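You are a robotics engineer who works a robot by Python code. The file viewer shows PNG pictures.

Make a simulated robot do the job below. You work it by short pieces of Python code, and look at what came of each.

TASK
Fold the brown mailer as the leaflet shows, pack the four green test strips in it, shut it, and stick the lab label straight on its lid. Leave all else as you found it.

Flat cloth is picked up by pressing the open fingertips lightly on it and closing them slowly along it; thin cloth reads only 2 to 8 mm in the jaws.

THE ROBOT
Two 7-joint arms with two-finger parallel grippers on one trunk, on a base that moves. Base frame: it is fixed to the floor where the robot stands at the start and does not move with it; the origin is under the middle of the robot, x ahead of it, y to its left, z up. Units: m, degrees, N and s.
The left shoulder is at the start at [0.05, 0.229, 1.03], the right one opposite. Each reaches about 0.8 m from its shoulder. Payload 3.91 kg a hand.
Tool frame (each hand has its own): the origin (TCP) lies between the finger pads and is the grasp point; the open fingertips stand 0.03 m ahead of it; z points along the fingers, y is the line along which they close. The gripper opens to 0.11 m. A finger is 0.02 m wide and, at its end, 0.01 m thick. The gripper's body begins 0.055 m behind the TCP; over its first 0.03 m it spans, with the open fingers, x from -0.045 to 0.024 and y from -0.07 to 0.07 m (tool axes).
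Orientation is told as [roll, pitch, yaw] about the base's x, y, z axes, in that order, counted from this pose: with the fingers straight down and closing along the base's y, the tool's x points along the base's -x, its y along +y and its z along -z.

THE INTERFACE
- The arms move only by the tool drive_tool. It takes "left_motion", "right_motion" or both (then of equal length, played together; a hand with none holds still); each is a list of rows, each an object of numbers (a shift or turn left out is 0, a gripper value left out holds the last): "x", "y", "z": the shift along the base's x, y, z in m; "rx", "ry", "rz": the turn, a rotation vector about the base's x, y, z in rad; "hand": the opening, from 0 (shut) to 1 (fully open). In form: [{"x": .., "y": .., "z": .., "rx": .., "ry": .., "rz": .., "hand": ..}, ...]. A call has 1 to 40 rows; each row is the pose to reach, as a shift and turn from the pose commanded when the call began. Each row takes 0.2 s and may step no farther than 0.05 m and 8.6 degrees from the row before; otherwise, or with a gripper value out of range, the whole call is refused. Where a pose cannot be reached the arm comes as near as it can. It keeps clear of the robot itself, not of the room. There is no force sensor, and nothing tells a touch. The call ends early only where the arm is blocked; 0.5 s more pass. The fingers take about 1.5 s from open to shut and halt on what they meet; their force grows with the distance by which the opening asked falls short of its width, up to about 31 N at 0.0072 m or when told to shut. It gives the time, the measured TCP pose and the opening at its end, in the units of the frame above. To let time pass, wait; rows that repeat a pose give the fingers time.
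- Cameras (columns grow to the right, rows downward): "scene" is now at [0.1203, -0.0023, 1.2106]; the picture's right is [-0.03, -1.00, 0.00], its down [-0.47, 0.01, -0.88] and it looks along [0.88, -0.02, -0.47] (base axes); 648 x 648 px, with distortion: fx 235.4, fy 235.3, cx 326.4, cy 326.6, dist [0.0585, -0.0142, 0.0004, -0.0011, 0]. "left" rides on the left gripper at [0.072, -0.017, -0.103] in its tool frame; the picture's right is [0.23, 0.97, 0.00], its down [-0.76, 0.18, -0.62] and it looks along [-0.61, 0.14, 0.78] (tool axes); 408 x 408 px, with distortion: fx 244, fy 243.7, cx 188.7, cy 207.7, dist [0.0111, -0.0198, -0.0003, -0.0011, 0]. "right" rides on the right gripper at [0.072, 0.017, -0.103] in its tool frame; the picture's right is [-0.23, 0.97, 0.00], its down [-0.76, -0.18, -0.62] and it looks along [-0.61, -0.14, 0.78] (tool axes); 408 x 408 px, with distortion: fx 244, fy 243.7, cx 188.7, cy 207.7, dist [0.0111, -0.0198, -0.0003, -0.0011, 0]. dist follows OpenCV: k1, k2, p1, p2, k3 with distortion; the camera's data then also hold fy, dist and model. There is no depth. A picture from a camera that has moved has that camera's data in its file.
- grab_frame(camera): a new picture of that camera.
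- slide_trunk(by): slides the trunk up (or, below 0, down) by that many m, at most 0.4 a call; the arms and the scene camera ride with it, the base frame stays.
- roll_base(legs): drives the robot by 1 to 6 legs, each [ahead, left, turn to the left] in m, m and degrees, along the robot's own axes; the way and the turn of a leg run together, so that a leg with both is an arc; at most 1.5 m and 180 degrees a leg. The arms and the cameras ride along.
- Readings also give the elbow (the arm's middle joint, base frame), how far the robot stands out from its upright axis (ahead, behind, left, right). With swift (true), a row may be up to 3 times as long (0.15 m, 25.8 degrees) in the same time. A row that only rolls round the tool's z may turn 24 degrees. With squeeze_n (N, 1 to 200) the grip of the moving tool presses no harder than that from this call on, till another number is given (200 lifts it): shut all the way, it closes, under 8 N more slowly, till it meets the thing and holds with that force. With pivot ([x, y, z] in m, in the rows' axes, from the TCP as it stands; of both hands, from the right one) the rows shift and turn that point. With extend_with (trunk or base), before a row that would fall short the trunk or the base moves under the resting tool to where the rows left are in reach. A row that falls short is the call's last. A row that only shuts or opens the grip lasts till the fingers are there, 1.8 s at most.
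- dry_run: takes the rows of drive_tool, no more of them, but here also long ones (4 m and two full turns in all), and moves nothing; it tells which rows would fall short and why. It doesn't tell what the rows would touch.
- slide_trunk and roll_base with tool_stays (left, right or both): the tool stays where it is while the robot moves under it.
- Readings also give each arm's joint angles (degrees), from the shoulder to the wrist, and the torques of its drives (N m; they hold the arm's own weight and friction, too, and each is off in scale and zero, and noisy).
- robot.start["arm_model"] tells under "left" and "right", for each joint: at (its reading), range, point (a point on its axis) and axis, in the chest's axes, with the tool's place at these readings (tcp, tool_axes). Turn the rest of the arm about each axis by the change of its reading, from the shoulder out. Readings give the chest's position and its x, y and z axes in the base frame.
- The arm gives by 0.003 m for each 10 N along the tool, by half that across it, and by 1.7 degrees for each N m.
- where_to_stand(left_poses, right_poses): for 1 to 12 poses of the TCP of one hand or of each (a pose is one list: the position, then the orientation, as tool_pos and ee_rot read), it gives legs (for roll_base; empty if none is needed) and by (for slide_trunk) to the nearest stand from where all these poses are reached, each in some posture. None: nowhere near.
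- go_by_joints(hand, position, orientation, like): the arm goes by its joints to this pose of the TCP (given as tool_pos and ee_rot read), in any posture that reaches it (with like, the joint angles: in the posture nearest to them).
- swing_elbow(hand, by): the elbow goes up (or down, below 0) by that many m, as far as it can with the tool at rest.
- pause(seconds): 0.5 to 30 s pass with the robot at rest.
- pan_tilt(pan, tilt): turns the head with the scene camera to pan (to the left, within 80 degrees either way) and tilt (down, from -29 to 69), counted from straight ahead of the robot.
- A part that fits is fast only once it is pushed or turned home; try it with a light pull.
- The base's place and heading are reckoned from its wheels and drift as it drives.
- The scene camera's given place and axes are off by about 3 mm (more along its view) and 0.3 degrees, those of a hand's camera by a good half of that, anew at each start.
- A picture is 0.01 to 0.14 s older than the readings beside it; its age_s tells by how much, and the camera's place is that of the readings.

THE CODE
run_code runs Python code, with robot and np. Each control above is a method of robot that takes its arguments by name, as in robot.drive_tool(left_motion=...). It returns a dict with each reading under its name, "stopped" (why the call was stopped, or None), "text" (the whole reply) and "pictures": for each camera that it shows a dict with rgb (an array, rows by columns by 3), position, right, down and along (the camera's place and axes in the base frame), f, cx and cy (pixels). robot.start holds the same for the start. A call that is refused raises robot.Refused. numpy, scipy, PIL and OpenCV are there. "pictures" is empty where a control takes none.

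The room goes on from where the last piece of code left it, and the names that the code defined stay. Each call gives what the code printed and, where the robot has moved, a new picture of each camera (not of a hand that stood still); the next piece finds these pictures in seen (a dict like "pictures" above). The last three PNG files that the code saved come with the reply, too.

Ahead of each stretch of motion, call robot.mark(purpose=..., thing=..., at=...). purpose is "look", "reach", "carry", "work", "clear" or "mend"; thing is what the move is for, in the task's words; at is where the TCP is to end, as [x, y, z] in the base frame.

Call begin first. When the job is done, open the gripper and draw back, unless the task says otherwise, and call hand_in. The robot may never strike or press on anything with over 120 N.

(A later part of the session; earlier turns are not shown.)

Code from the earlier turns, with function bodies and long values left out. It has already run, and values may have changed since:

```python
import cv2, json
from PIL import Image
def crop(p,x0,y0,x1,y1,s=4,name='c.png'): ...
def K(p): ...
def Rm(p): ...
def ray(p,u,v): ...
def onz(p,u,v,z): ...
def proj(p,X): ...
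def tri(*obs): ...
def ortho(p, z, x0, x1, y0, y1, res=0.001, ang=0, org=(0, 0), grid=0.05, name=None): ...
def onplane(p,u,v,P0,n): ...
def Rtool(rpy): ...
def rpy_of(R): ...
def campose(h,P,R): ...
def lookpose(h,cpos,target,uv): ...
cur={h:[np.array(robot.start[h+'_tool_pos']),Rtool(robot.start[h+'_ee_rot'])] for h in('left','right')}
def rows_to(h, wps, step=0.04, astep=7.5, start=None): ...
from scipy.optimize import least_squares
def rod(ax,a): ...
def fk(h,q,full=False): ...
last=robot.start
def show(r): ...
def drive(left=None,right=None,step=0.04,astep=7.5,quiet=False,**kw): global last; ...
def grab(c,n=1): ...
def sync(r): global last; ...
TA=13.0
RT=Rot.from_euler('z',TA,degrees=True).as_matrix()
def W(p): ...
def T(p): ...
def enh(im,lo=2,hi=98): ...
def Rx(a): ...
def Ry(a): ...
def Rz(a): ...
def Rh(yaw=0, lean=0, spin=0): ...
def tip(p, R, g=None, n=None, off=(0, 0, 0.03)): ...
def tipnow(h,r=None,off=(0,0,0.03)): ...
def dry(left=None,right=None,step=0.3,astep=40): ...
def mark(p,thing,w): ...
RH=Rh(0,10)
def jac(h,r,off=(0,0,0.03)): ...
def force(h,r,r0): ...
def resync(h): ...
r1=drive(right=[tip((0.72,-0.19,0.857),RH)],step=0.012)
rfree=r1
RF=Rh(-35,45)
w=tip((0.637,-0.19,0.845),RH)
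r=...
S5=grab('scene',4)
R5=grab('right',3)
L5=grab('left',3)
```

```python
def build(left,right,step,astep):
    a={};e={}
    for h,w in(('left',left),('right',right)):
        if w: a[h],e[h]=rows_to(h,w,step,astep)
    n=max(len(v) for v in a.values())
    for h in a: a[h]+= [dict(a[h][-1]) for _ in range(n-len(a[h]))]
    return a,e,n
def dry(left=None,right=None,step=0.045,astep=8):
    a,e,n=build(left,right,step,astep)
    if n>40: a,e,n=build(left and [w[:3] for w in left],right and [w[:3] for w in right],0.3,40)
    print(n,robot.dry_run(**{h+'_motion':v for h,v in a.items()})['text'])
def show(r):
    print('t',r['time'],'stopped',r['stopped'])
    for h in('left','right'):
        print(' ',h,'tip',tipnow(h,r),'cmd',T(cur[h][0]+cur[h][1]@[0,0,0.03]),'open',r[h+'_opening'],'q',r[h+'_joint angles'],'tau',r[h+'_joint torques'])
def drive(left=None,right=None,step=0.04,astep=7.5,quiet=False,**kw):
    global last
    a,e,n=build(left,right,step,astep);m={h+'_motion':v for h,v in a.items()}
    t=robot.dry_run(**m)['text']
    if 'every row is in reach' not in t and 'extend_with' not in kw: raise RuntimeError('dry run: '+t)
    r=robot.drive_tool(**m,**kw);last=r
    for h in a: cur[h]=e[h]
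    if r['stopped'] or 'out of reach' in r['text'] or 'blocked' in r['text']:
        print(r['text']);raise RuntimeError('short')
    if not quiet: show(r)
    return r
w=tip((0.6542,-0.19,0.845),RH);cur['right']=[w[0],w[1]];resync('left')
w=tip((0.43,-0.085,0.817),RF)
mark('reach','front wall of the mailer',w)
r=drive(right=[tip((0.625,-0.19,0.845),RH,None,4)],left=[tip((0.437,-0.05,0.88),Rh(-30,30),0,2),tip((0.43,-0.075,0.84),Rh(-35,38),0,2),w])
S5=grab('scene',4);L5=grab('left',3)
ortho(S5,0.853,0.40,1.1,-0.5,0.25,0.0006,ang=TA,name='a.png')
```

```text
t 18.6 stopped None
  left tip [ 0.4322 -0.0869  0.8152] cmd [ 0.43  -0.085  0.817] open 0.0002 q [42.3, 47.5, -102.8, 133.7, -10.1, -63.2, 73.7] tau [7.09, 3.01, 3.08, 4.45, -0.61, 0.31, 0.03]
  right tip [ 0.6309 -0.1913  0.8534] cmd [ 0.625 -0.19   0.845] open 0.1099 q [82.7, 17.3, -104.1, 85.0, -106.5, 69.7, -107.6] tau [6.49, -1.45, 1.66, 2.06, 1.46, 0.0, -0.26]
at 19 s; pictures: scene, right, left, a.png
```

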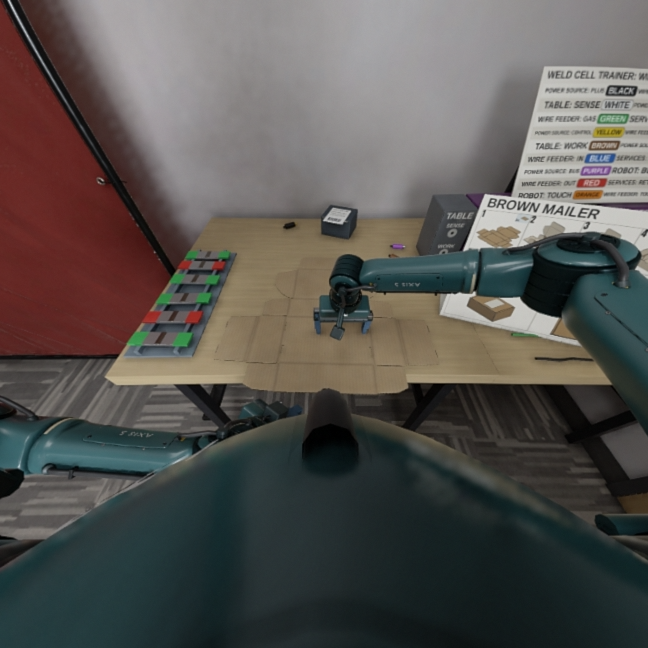

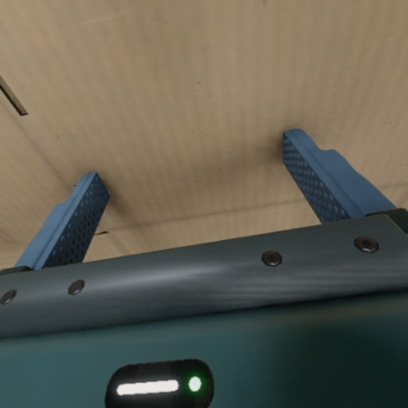

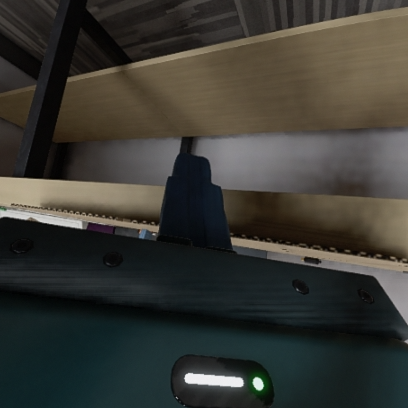

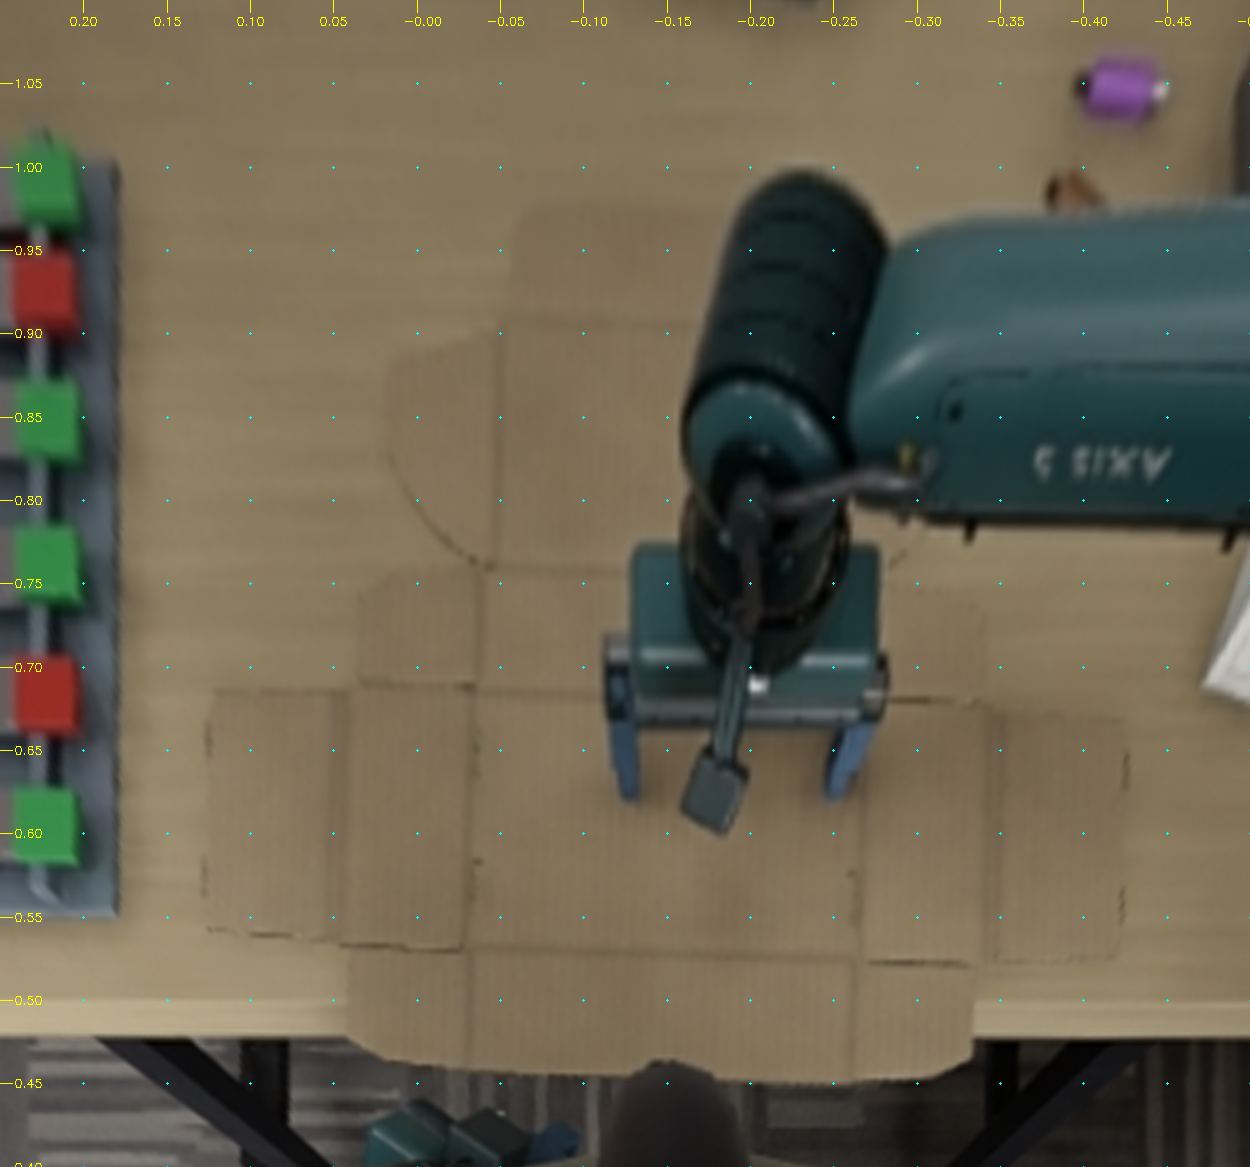

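```python
w=tip((0.543,-0.085,0.902),RF)
mark('work','front wall of the mailer',w)
rb=last
r=drive(right=[tip((0.631,-0.19,0.846),RH)],left=[tip((0.474,-0.085,0.824),RF),tip((0.476,-0.085,0.867),RF),tip((0.486,-0.085,0.893),RF),tip((0.508,-0.085,0.904),RF),w],step=0.016)
L6=grab('left',2);S6=grab('scene',3);R6=grab('right',2)
crop(S6,200,230,460,410,5,'a.png')
```

```text
t 21.6 stopped None
  left tip [ 0.5425 -0.0853  0.904 ] cmd [ 0.543 -0.085  0.902] open 0.0002 q [62.0, 48.3, -92.7, 129.9, 21.7, -57.1, 62.1] tau [10.6, 2.81, 5.77, 1.1, -1.32, -0.14, 0.09]
  right tip [ 0.6331 -0.1899  0.855 ] cmd [ 0.631 -0.19   0.846] open 0.1097 q [82.4, 16.7, -103.9, 83.5, -105.9, 69.6, -108.4] tau [8.42, 0.02, 1.69, 1.01, 0.64, 0.13, -0.43]
at 22 s; pictures: scene, left, a.png
```

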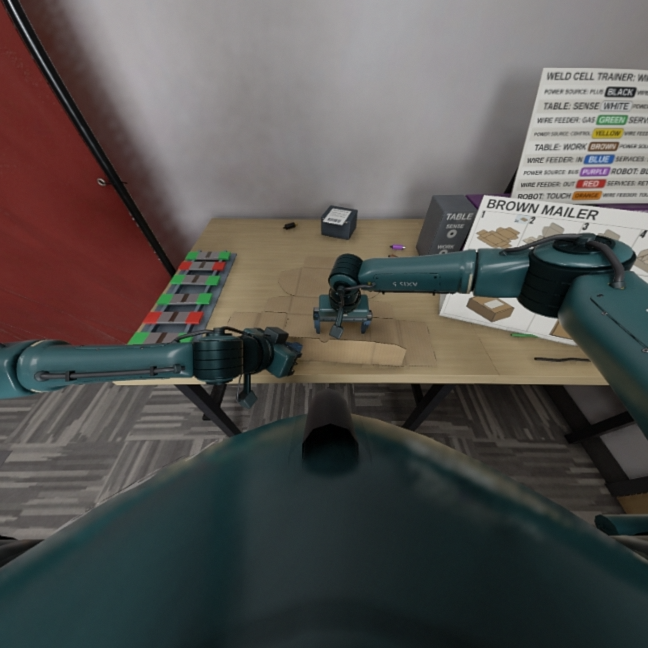

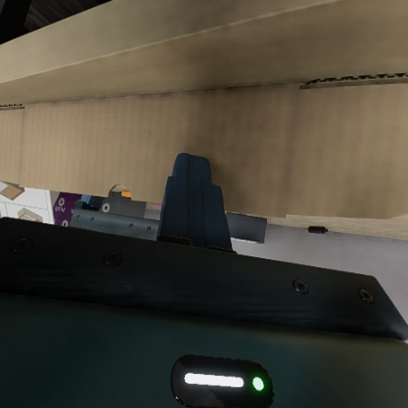

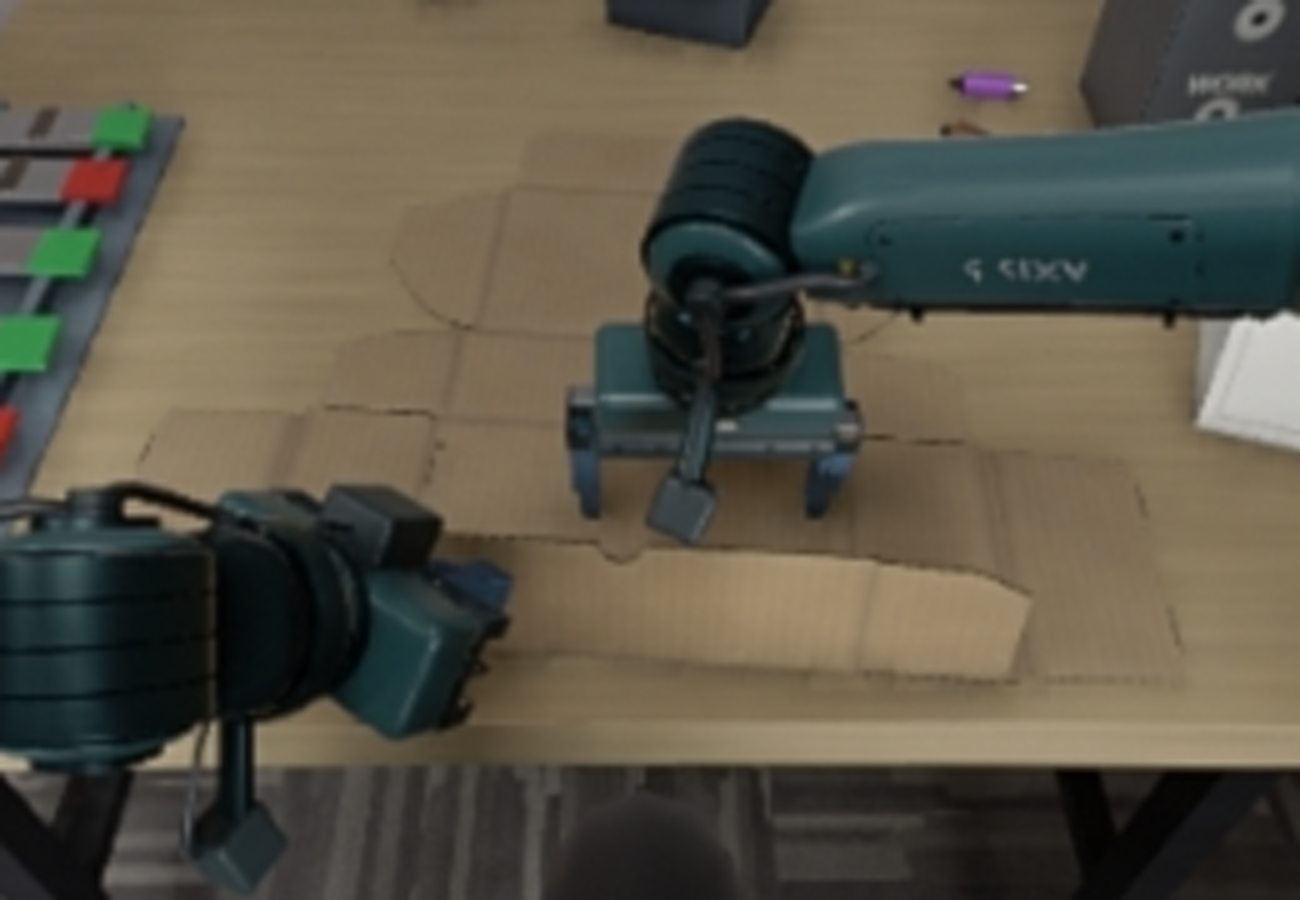

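```python
ZT=0.8525
DM=dict(D=0.1545,Wd=0.235,H=0.0755,Ww=0.231,E=0.072,S=0.008,I=0.073,Ho=0.0745,LD=0.148,LW=0.214,DF=0.064,TF=0.07)
def H4(R=np.eye(3),t=(0,0,0)):
    M=np.eye(4);M[:3,:3]=R;M[:3,3]=t;return M
def child(Mp,t,ang_z,fold):
    # local frame: x leaves the crease, y along it, z inner normal
    return Mp@H4(Rz(ang_z),t)@H4(Ry(-fold))
def model(s):
    g=lambda k:s.get(k,0);d=DM;D,Wd,H,Ww,E=d['D'],d['Wd'],d['H'],d['Ww'],d['E']
    B=H4(Rz(g('yaw'))@Ry(-g('pitch'))@Rx(g('roll')),(s['u'],s['v'],ZT+g('dz')));out={}
    rect=lambda a,w:[(0,-w/2),(a,-w/2),(a,w/2),(0,w/2)]
    out['base']=(B,[(-D/2,-Wd/2),(D/2,-Wd/2),(D/2,Wd/2),(-D/2,Wd/2)])
    F=child(B,(-D/2,0,0),180,g('front'));out['front']=(F,[(0,-Ww/2),(H,-Ww/2),(H,-0.011),(H-0.01,0),(H,0.011),(H,Ww/2),(0,Ww/2)])
    Bk=child(B,(D/2,0,0),0,g('back'));out['back']=(Bk,rect(H,Ww))
    for nm,M,sg in(('eFL',F,-1),('eFR',F,1),('eBL',Bk,1),('eBR',Bk,-1)):
        out[nm]=(child(M,(0,sg*Ww/2,0),90*sg,g(nm)),[(x,-sg*y) for x,y in[(0,0.002),(E,0.002),(E,H-0.019),(E-0.024,H-0.006),(0,H-0.002)]])
    for nm,sg in(('L',1),('R',-1)):
        O=child(B,(0,sg*Wd/2,0),90*sg,g('w'+nm));out['w'+nm]=(O,rect(d['Ho'],D))
        St=child(O,(d['Ho'],0,0),0,g('s'+nm));out['s'+nm]=(St,rect(d['S'],D-0.006))
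        I=child(St,(d['S'],0,0),0,g('i'+nm));out['i'+nm]=(I,[(0,-D/2+0.003),(d['I'],-D/2+0.005),(d['I'],D/2-0.005),(0,D/2-0.003)])
    Ld=child(Bk,(H,0,0),0,g('lid'));out['lid']=(Ld,rect(d['LD'],d['LW']))
    out['tuck']=(child(Ld,(d['LD'],0,0),0,g('tuck')),[(0,-0.104),(0.05,-0.101),(0.065,-0.093),(d['TF'],-0.08),(d['TF'],0.08),(0.065,0.093),(0.05,0.101),(0,0.104)])
    for nm,sg in(('dL',1),('dR',-1)):
        out[nm]=(child(Ld,(0,sg*d['LW']/2,0),90*sg,g(nm)),[(x,-sg*y) for x,y in[(0,0.002),(0.018,0.008),(0.04,0.029),(d['DF'],0.063),(d['DF'],0.124),(0,0.145)]])
    return {k:(M,np.array([(M@[x,y,0,1])[:3] for x,y in P])) for k,(M,P) in out.items()}
def overlay(p,s,box=None,sc=4,name='a.png',only=None,both=False,flip=False):
    im=p['rgb'];h,w=im.shape[:2];x0,y0,x1,y1=box or (0,0,w,h)
    c=cv2.resize(np.ascontiguousarray(im[y0:y1,x0:x1]),None,fx=sc,fy=sc,interpolation=cv2.INTER_CUBIC);c0=c.copy()
    for k,(M,P) in model(s).items():
        if only and k not in only: continue
        for a,b in zip(P,np.roll(P,-1,0)):
            X=np.linspace(a,b,12)@RT.T;Cc=(X-p['position'])@Rm(p);ok=(Cc[:,2]>0.02)&(np.hypot(Cc[:,0],Cc[:,1])<1.7*Cc[:,2])
            if ok.sum()<2:continue
            q=(proj(p,X[ok])-[x0,y0]+0.5)*sc-0.5
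            cv2.polylines(c,[(q*16).astype('i4')],False,(255,0,0) if k in('base','lid') else (0,255,255),1,cv2.LINE_AA,4)
    if both:c=np.vstack([c0,c]) if c.shape[1]>c.shape[0] else np.hstack([c0,c])
    Image.fromarray(np.ascontiguousarray(c[::-1,::-1]) if flip else c).save(name)
def fit(s,keys,obs):
    # obs: (picture, panel, vertex index, u, v)
    def f(x):
        t=dict(s);t.update(zip(keys,x));m=model(t)
        return np.concatenate([proj(p,W(m[k][1][i]))[0]-[u,v] for p,k,i,u,v in obs])
    sc=[0.001 if k in('u','v','dz') else 1 for k in keys]
    o=least_squares(f,[s.get(k,0) for k in keys],x_scale=sc);t=dict(s);t.update(zip(keys,map(float,o.x)))
    print({k:round(t[k],4) for k in keys},'res',o.fun.round(1));return t
def px(x,y,box,sc):return (box[0]+(x+0.5)/sc-0.5,box[1]+(y+0.5)/sc-0.5)
bx=(200,230,460,410)
st=dict(u=0.61,v=-0.15,yaw=-4,front=115)
st=fit(st,['u','v','yaw','front'],[(S6,'base',2,*px(437,415,bx,5)),(S6,'iR',2,*px(1130,460,bx,5)),(S6,'iL',1,*px(170,410,bx,5)),(S6,'iR',1,*px(1185,682,bx,5)),(S6,'eFR',1,*px(1013,682,bx,5)),(S6,'front',5,*px(875,561,bx,5)),(S6,'eFR',2,*px(1031,597,bx,5)),(S6,'back',2,*px(463,330,bx,5))])
overlay(S6,st,bx,5);overlay(L6,st,None,3,'b.png')
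```

```text
{'u': 0.6125, 'v': -0.1484, 'yaw': -4.2537, 'front': 100.3143} res [ 0.4  0.6 -0.8 -0.1  0.1 -0.   0.4  0.6 -1.2 -0.6  0.6 -0.4  0.3  0.4
  0.1 -0. ]
at 22 s; pictures: a.png, b.png
```

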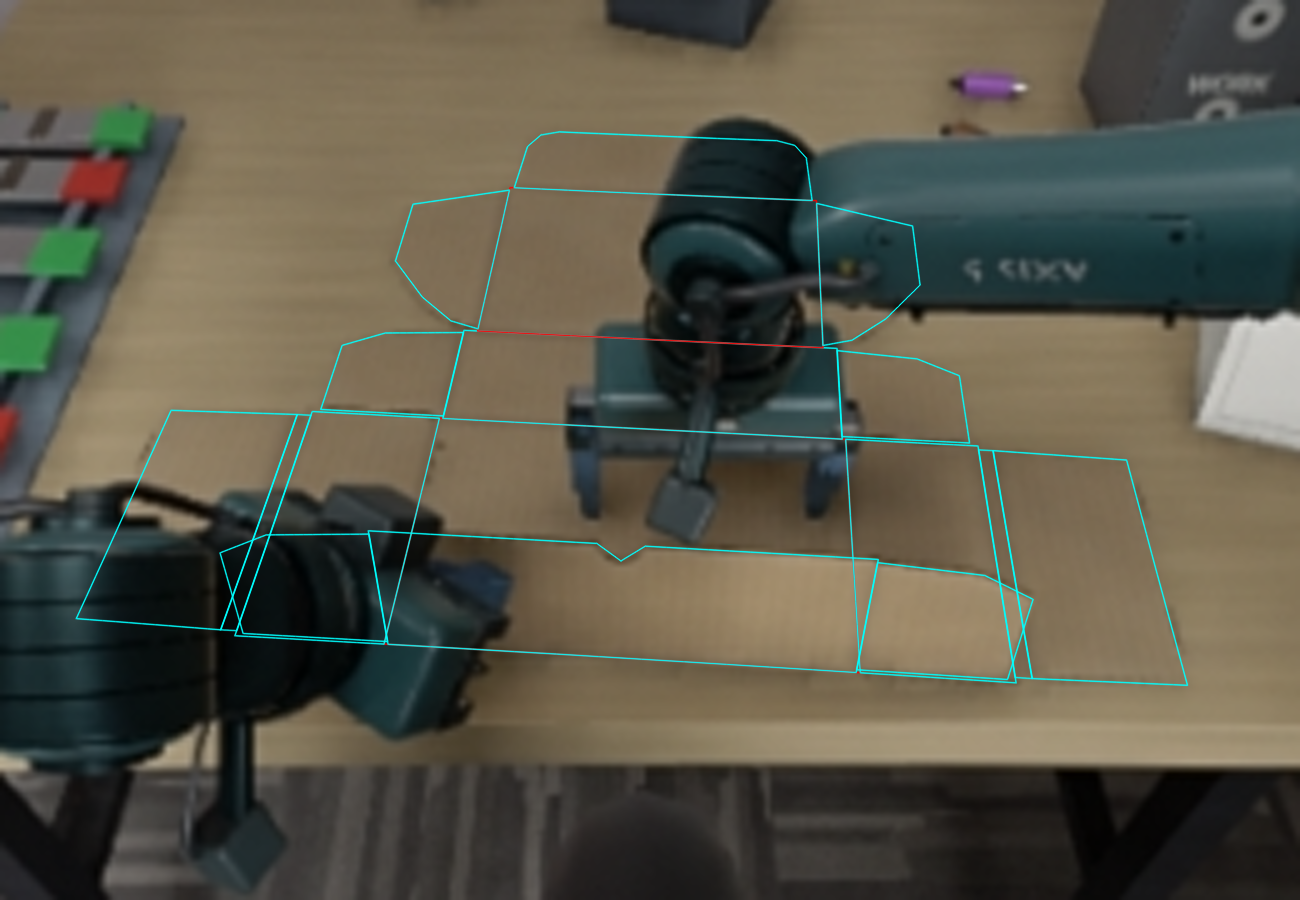

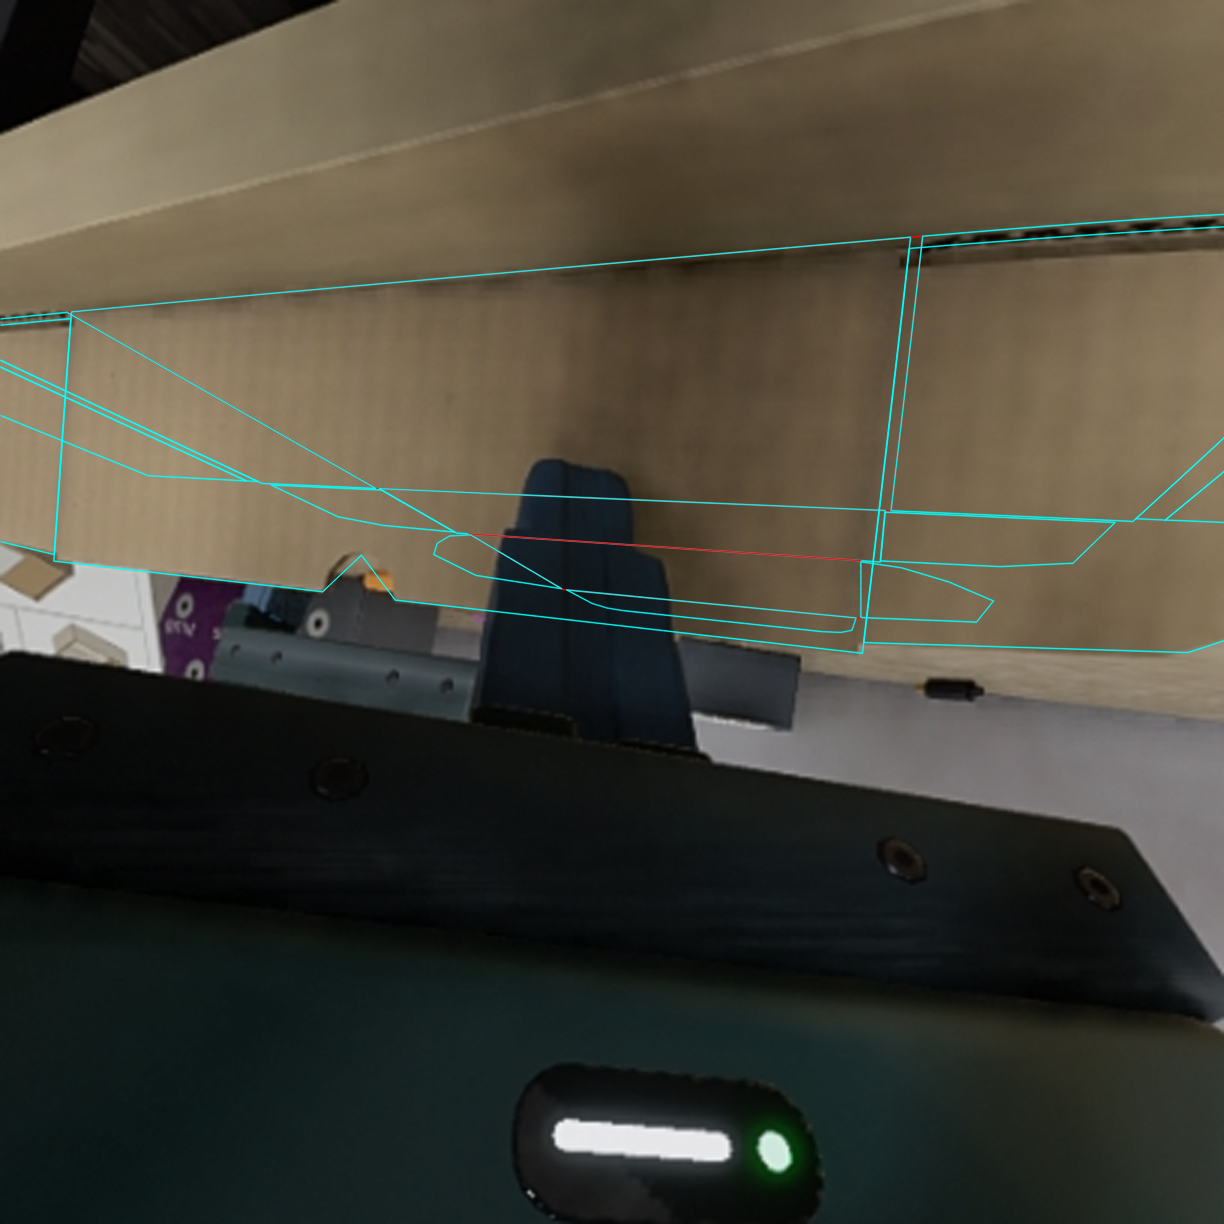

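```python
w=tip((0.508,-0.085,0.903),RF)
mark('work','front wall of the mailer',w)
rb=last
r=drive(left=[w],step=0.018)
print(force('left',rb,r))
L7=grab('left',2);S7=grab('scene',3)
s2=dict(st,front=85)
overlay(S7,s2,bx,5,only=['base','front','eFR','iR','iL'],both=True);overlay(L7,s2,(0,0,408,260),3,'b.png',only=['front','eFR','eFL'],flip=True)
```

```text
t 23.0 stopped None
  left tip [ 0.5064 -0.0838  0.9021] cmd [ 0.508 -0.085  0.903] open 0.0002 q [59.6, 49.4, -94.7, 135.9, 15.9, -61.7, 66.0] tau [8.64, 1.99, 4.28, 2.52, -0.82, 0.35, 0.02]
  right tip [ 0.6331 -0.19    0.855 ] cmd [ 0.631 -0.19   0.846] open 0.1097 q [82.5, 16.8, -103.9, 83.5, -105.8, 69.7, -108.5] tau [8.27, -0.07, 1.82, 1.01, 0.58, 0.03, -0.41]
[4.2 0.9 1.3]
at 23 s; pictures: scene, left, a.png, b.png
```

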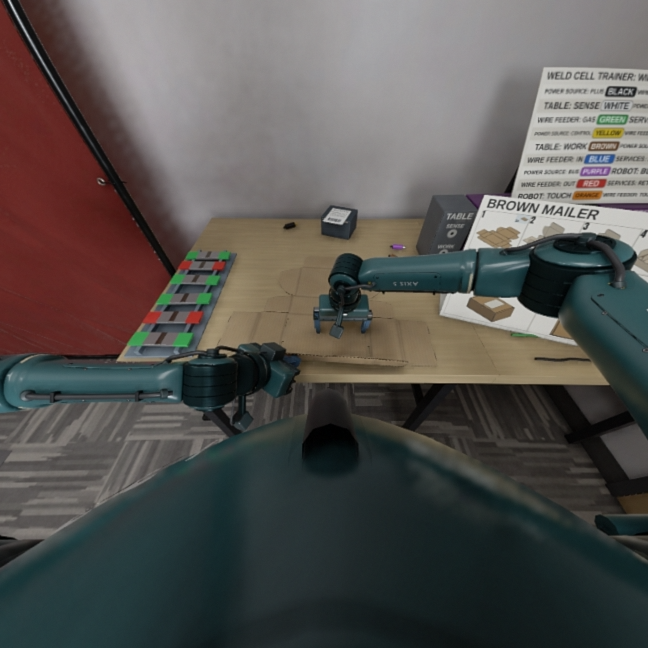

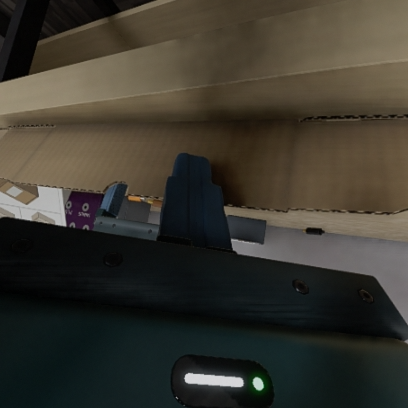

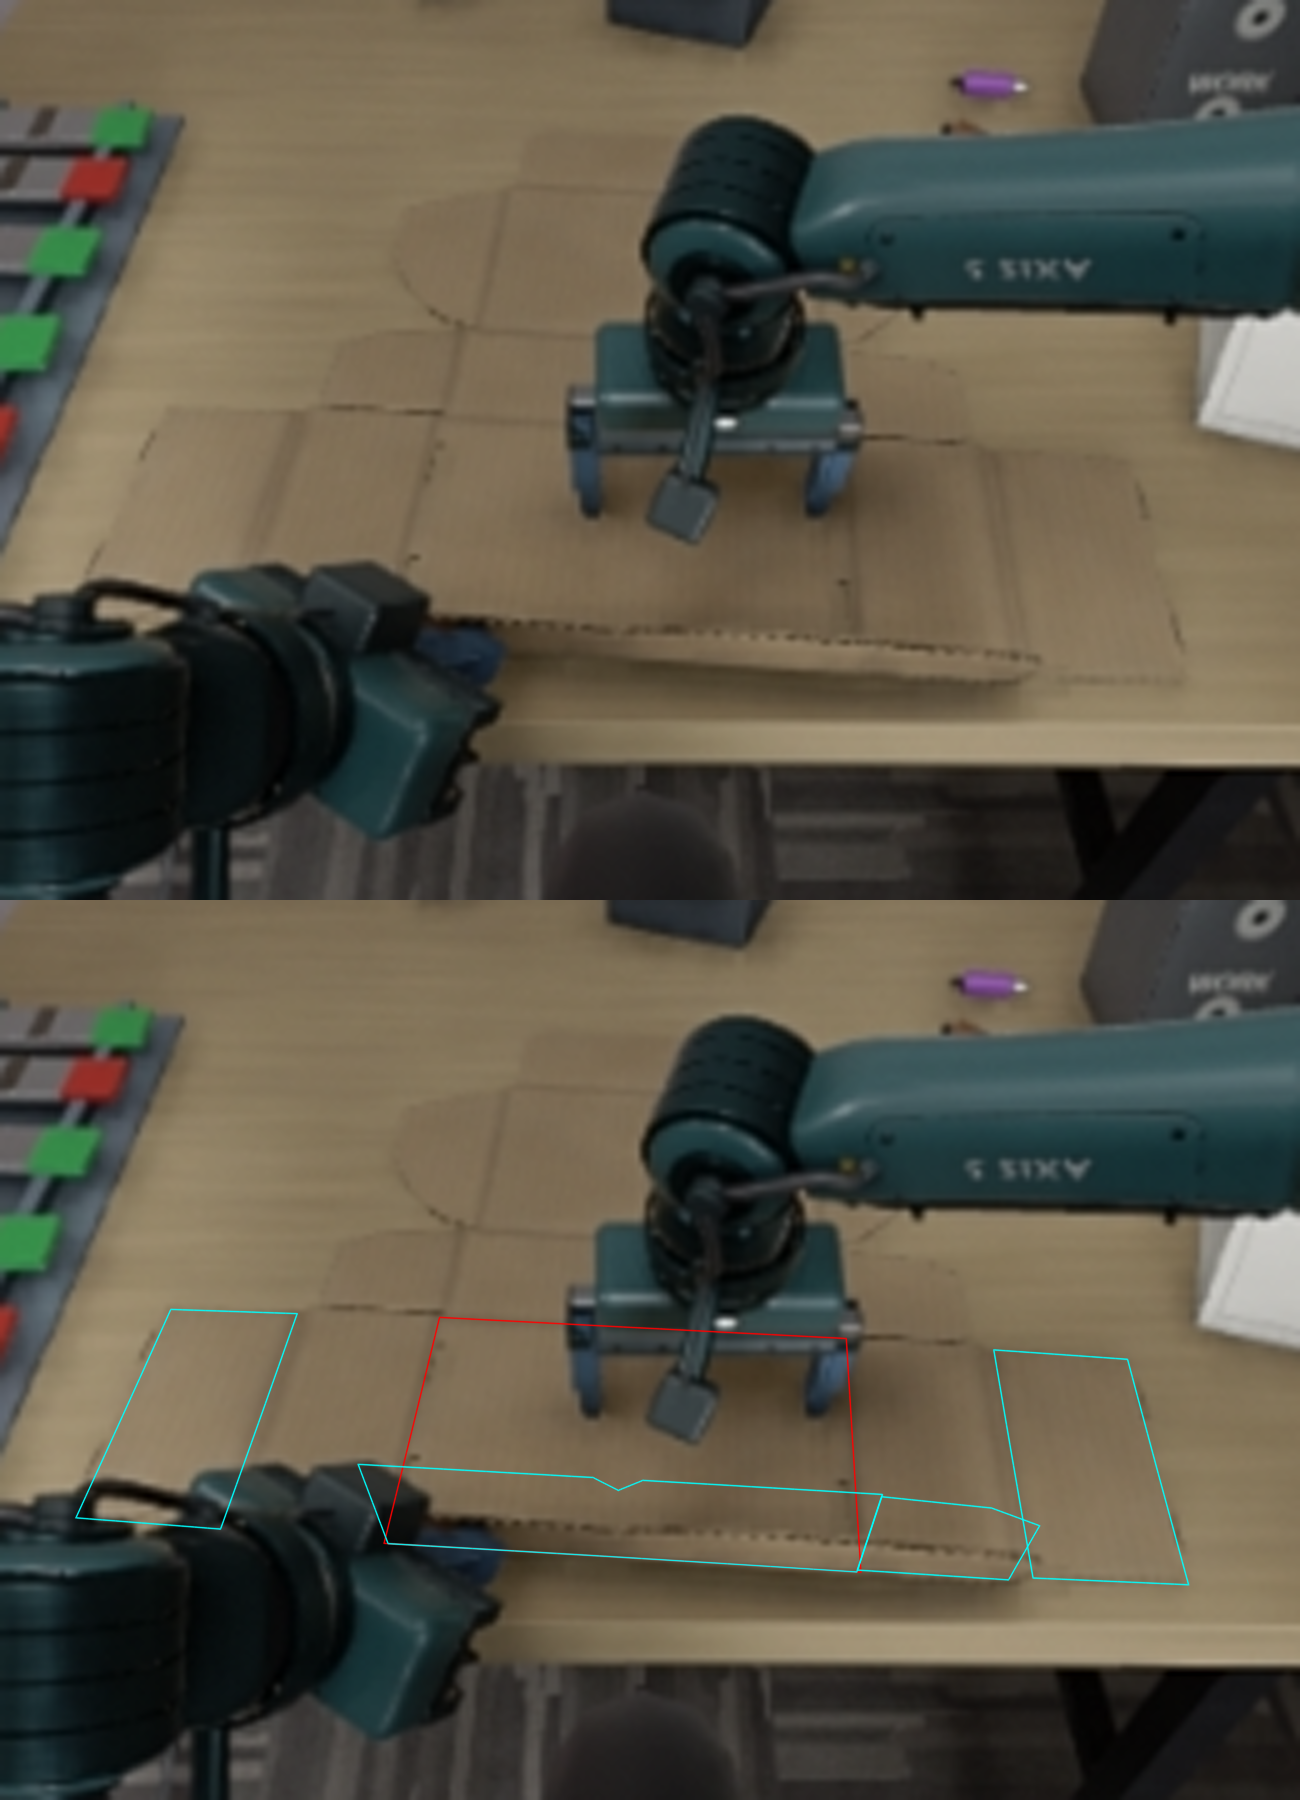

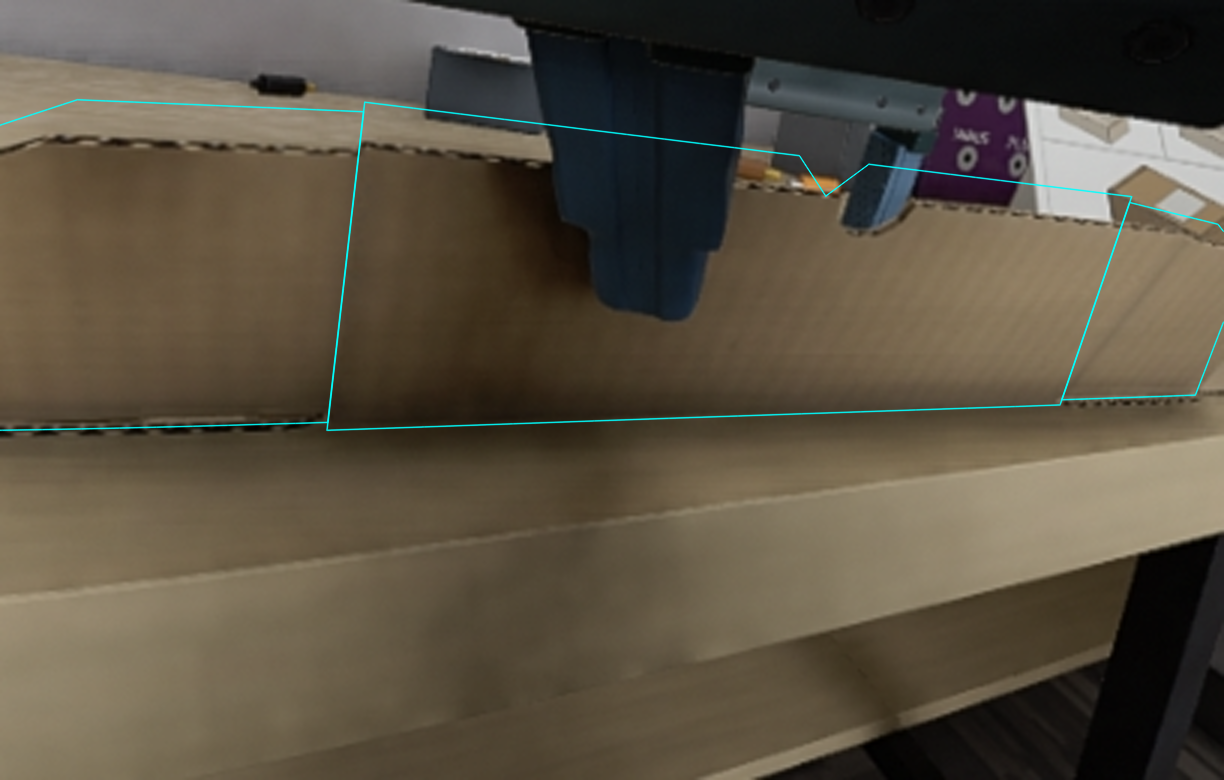

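```python
st=fit(st,['front'],[(S7,'front',5,*px(885,643,bx,5)),(S7,'eFR',2,*px(1040,660,bx,5))])
w=tip((0.485,-0.09,0.898),RF)
mark('work','front wall of the mailer',w)
rb=last
r=drive(left=[w],step=0.018)
print(force('left',rb,r))
L8=grab('left',2);S8=grab('scene',3)
overlay(S8,st,bx,5,only=['base','front','eFR','iR','iL']);overlay(L8,st,(0,0,408,260),3,'b.png',only=['front','eFR','eFL'],flip=True)
```

```text
{'front': 68.2172} res [-0.3 -0.2  0.5  0.2]
t 23.8 stopped None
  left tip [ 0.4849 -0.0899  0.8967] cmd [ 0.485 -0.09   0.898] open 0.0002 q [56.6, 48.5, -95.5, 138.7, 11.5, -65.4, 67.8] tau [8.32, 1.49, 3.89, 3.34, -0.65, 0.28, 0.06]
  right tip [ 0.6331 -0.19    0.855 ] cmd [ 0.631 -0.19   0.846] open 0.1097 q [82.5, 16.8, -103.9, 83.6, -105.8, 69.7, -108.5] tau [8.23, -0.11, 1.84, 0.97, 0.55, 0.06, -0.39]
[ 1.9  0.1 -0.6]
at 24 s; pictures: scene, left, a.png, b.png
```

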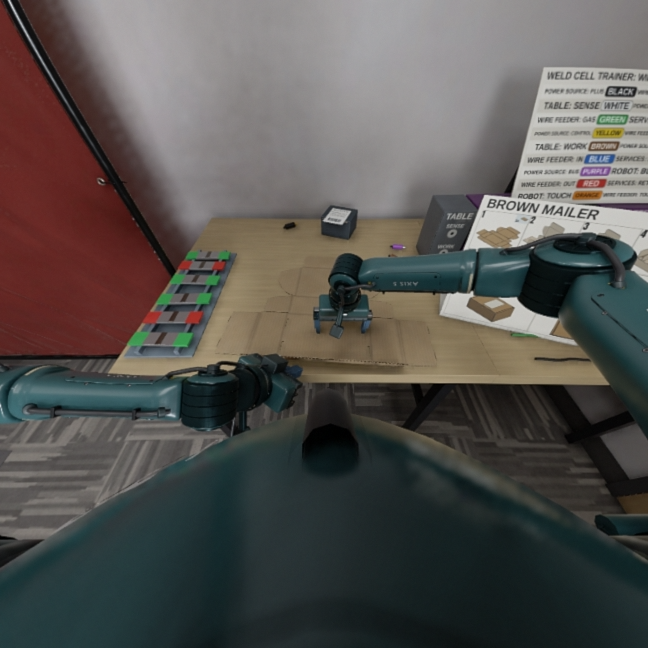

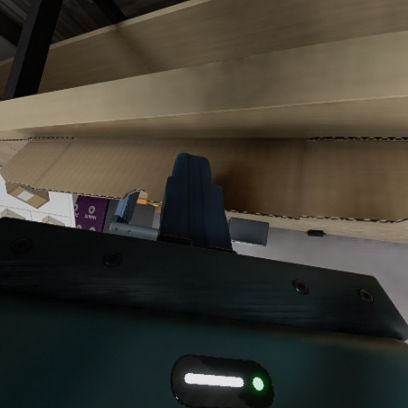

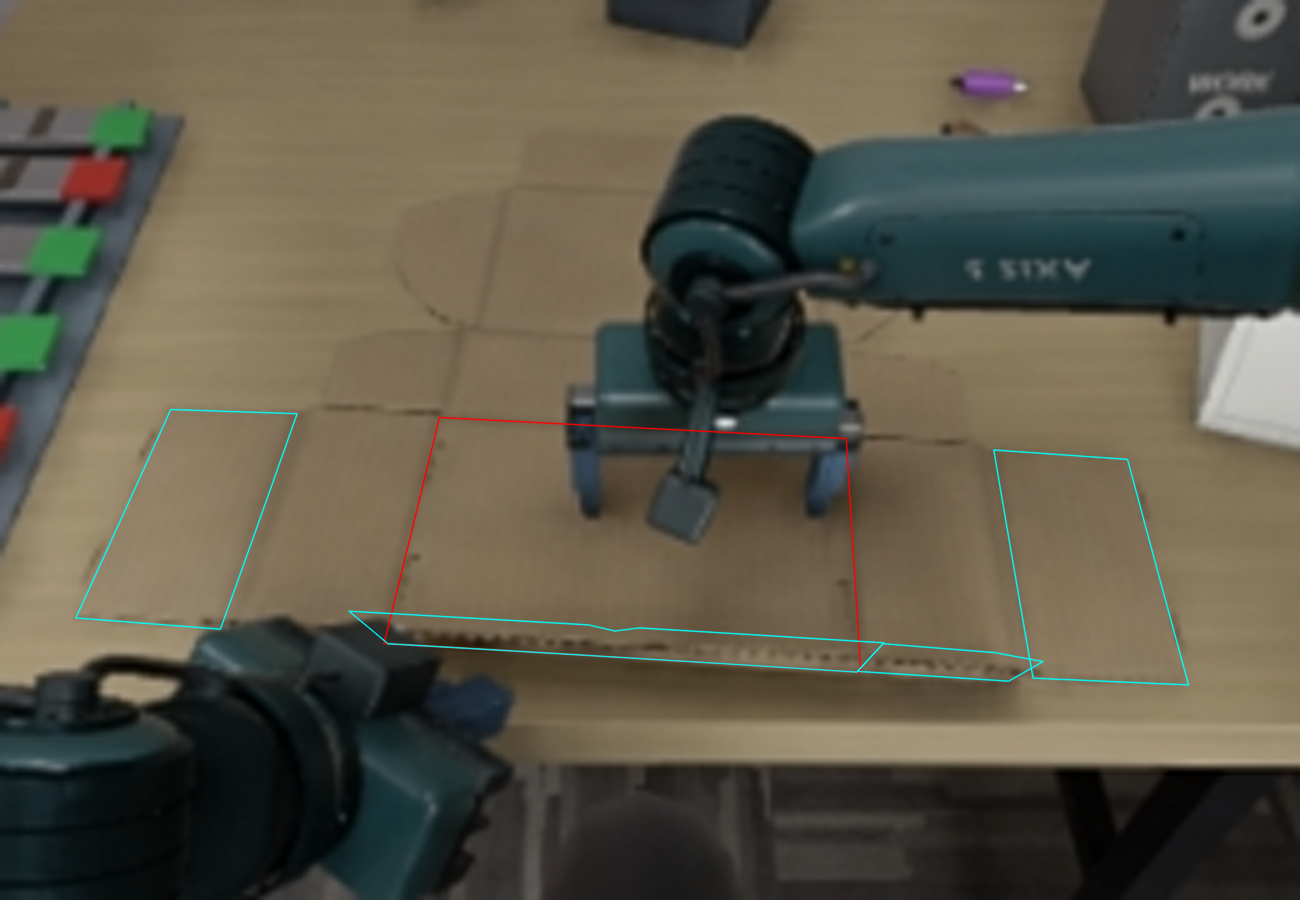

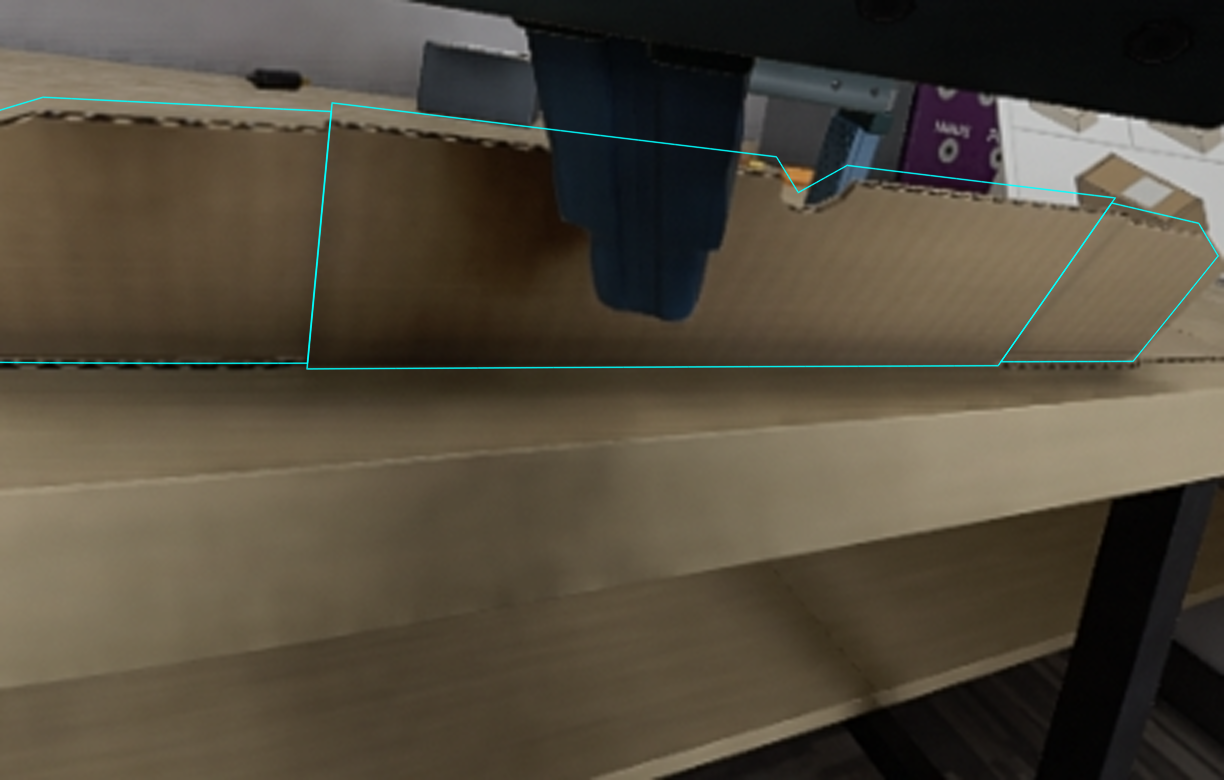

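```python
w=tip((0.579,-0.088,0.893),RF)
mark('work','front wall of the mailer',w)
r=drive(right=[tip((0.632,-0.19,0.837),RH)],left=[tip((0.505,-0.088,0.903),RF),tip((0.53,-0.088,0.906),RF),tip((0.555,-0.088,0.904),RF),w],step=0.016)
rb=last
L9=grab('left',2);S9=grab('scene',3)
s2=dict(st,front=137)
overlay(S9,s2,bx,5,only=['base','front','eFR','iR','iL']);overlay(L9,s2,(0,0,408,260),3,'b.png',only=['front','eFR','eFL'],flip=True)
```

```text
t 25.9 stopped None
  left tip [ 0.5736 -0.0879  0.8918] cmd [ 0.579 -0.088  0.893] open 0.0002 q [63.6, 46.0, -93.1, 122.3, 25.1, -52.3, 59.6] tau [12.83, 3.19, 6.89, -0.64, -1.53, -0.28, -0.02]
  right tip [ 0.6335 -0.1898  0.8548] cmd [ 0.632 -0.19   0.837] open 0.1097 q [82.3, 16.6, -103.8, 82.9, -105.8, 69.6, -108.8] tau [1.45, -0.56, -2.25, -0.31, 0.36, -0.57, -0.44]
at 26 s; pictures: scene, left, a.png, b.png
```

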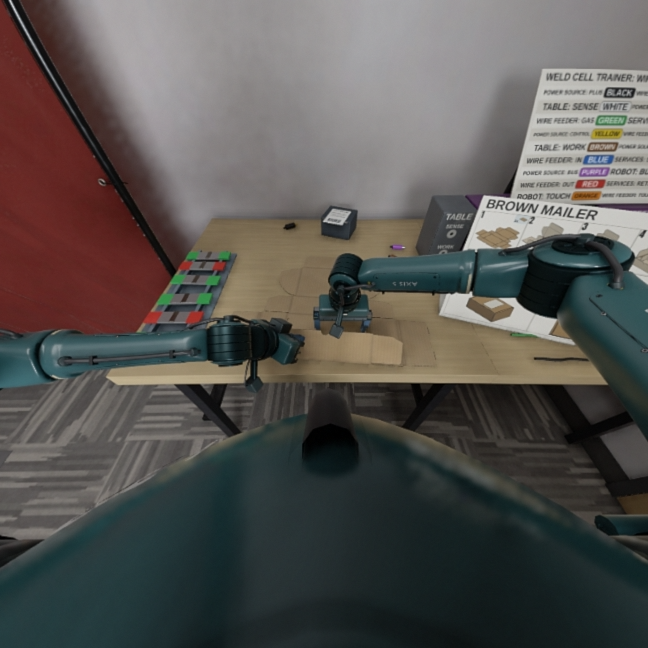

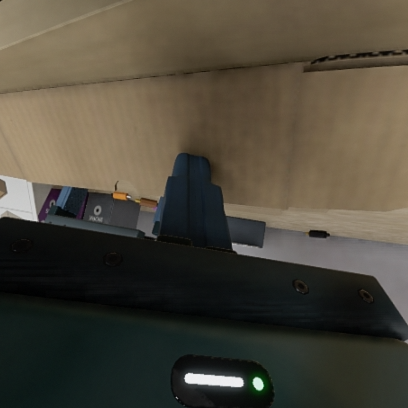

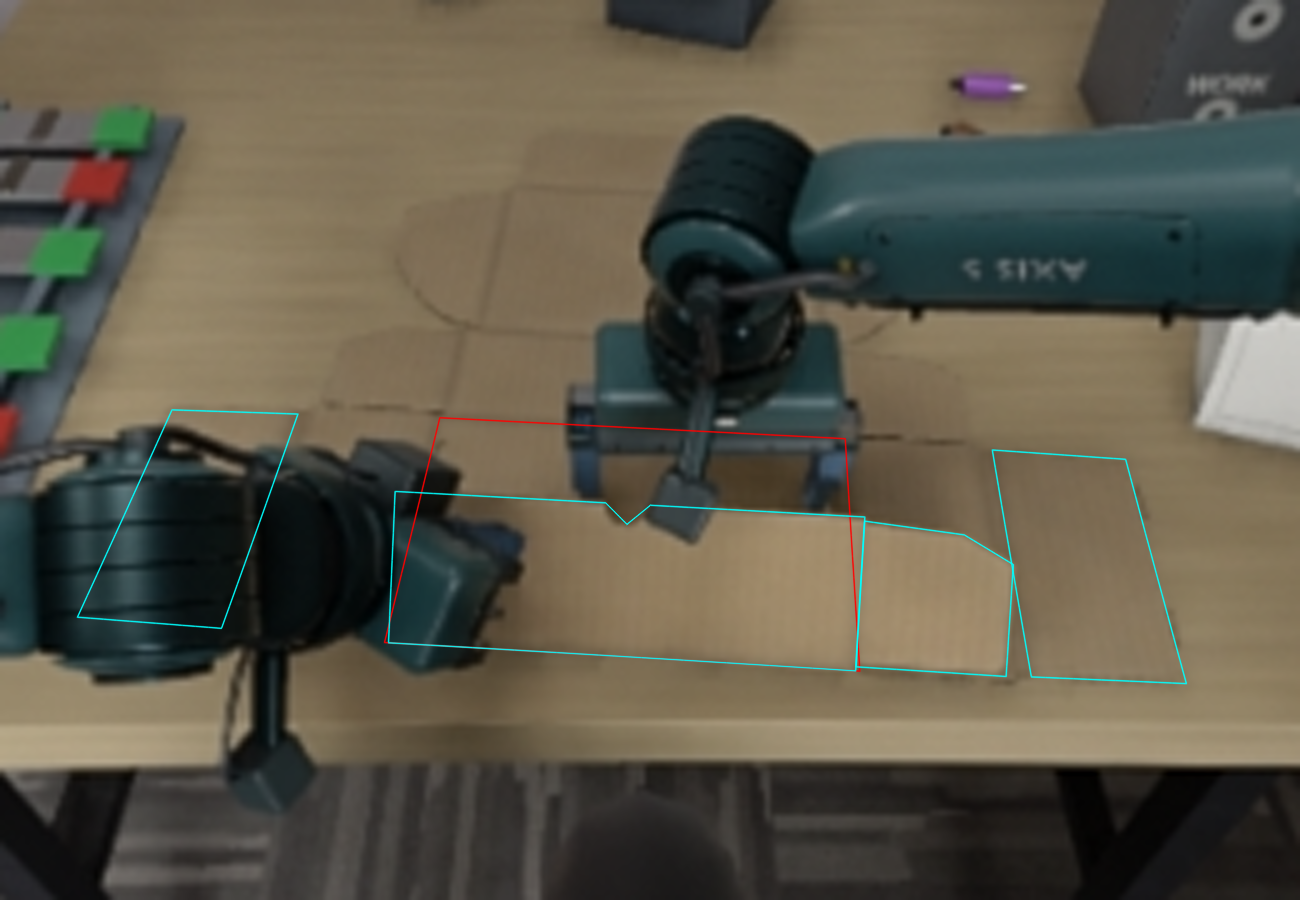

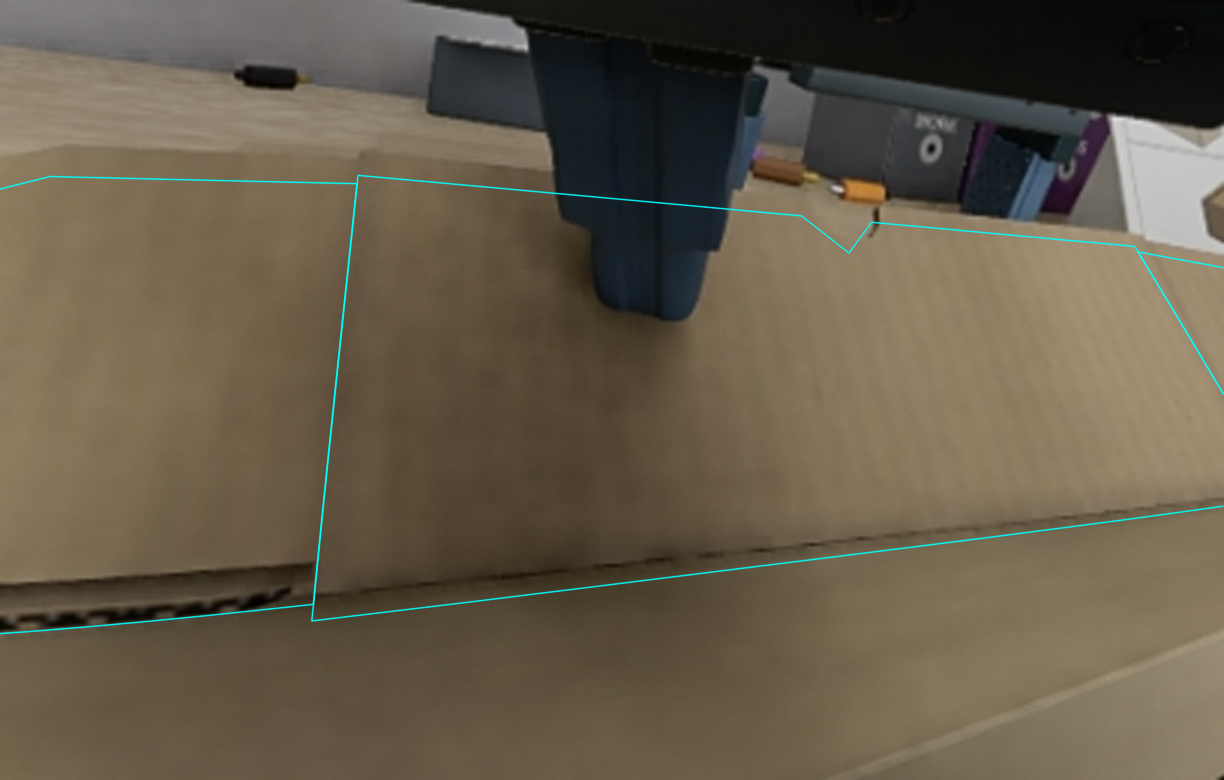

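```python
w=tip((0.505,-0.088,0.91),RF)
mark('clear','front wall of the mailer',w)
r=drive(left=[tip((0.55,-0.088,0.908),RF),w],step=0.025)
print(force('left',rb,r))
L9=grab('left',2);S9=grab('scene',3)
s2=dict(st,front=90)
overlay(S9,s2,bx,5,only=['base','front','eFR','iR','iL']);overlay(L9,s2,(0,0,408,260),3,'b.png',only=['front','eFR','eFL'],flip=True)
```

```text
t 27.7 stopped None
  left tip [ 0.5068 -0.088   0.9099] cmd [ 0.505 -0.088  0.91 ] open 0.0002 q [61.2, 48.9, -94.4, 136.7, 17.7, -63.0, 66.1] tau [9.43, 2.29, 4.55, 2.71, -0.61, 0.38, 0.0]
  right tip [ 0.6335 -0.1898  0.8548] cmd [ 0.632 -0.19   0.837] open 0.1097 q [82.5, 16.6, -103.7, 83.0, -105.5, 69.9, -108.9] tau [1.86, -0.28, -2.16, -0.12, 0.36, -0.71, -0.41]
[10.2 -1.  -0.6]
at 28 s; pictures: scene, left, a.png, b.png
```

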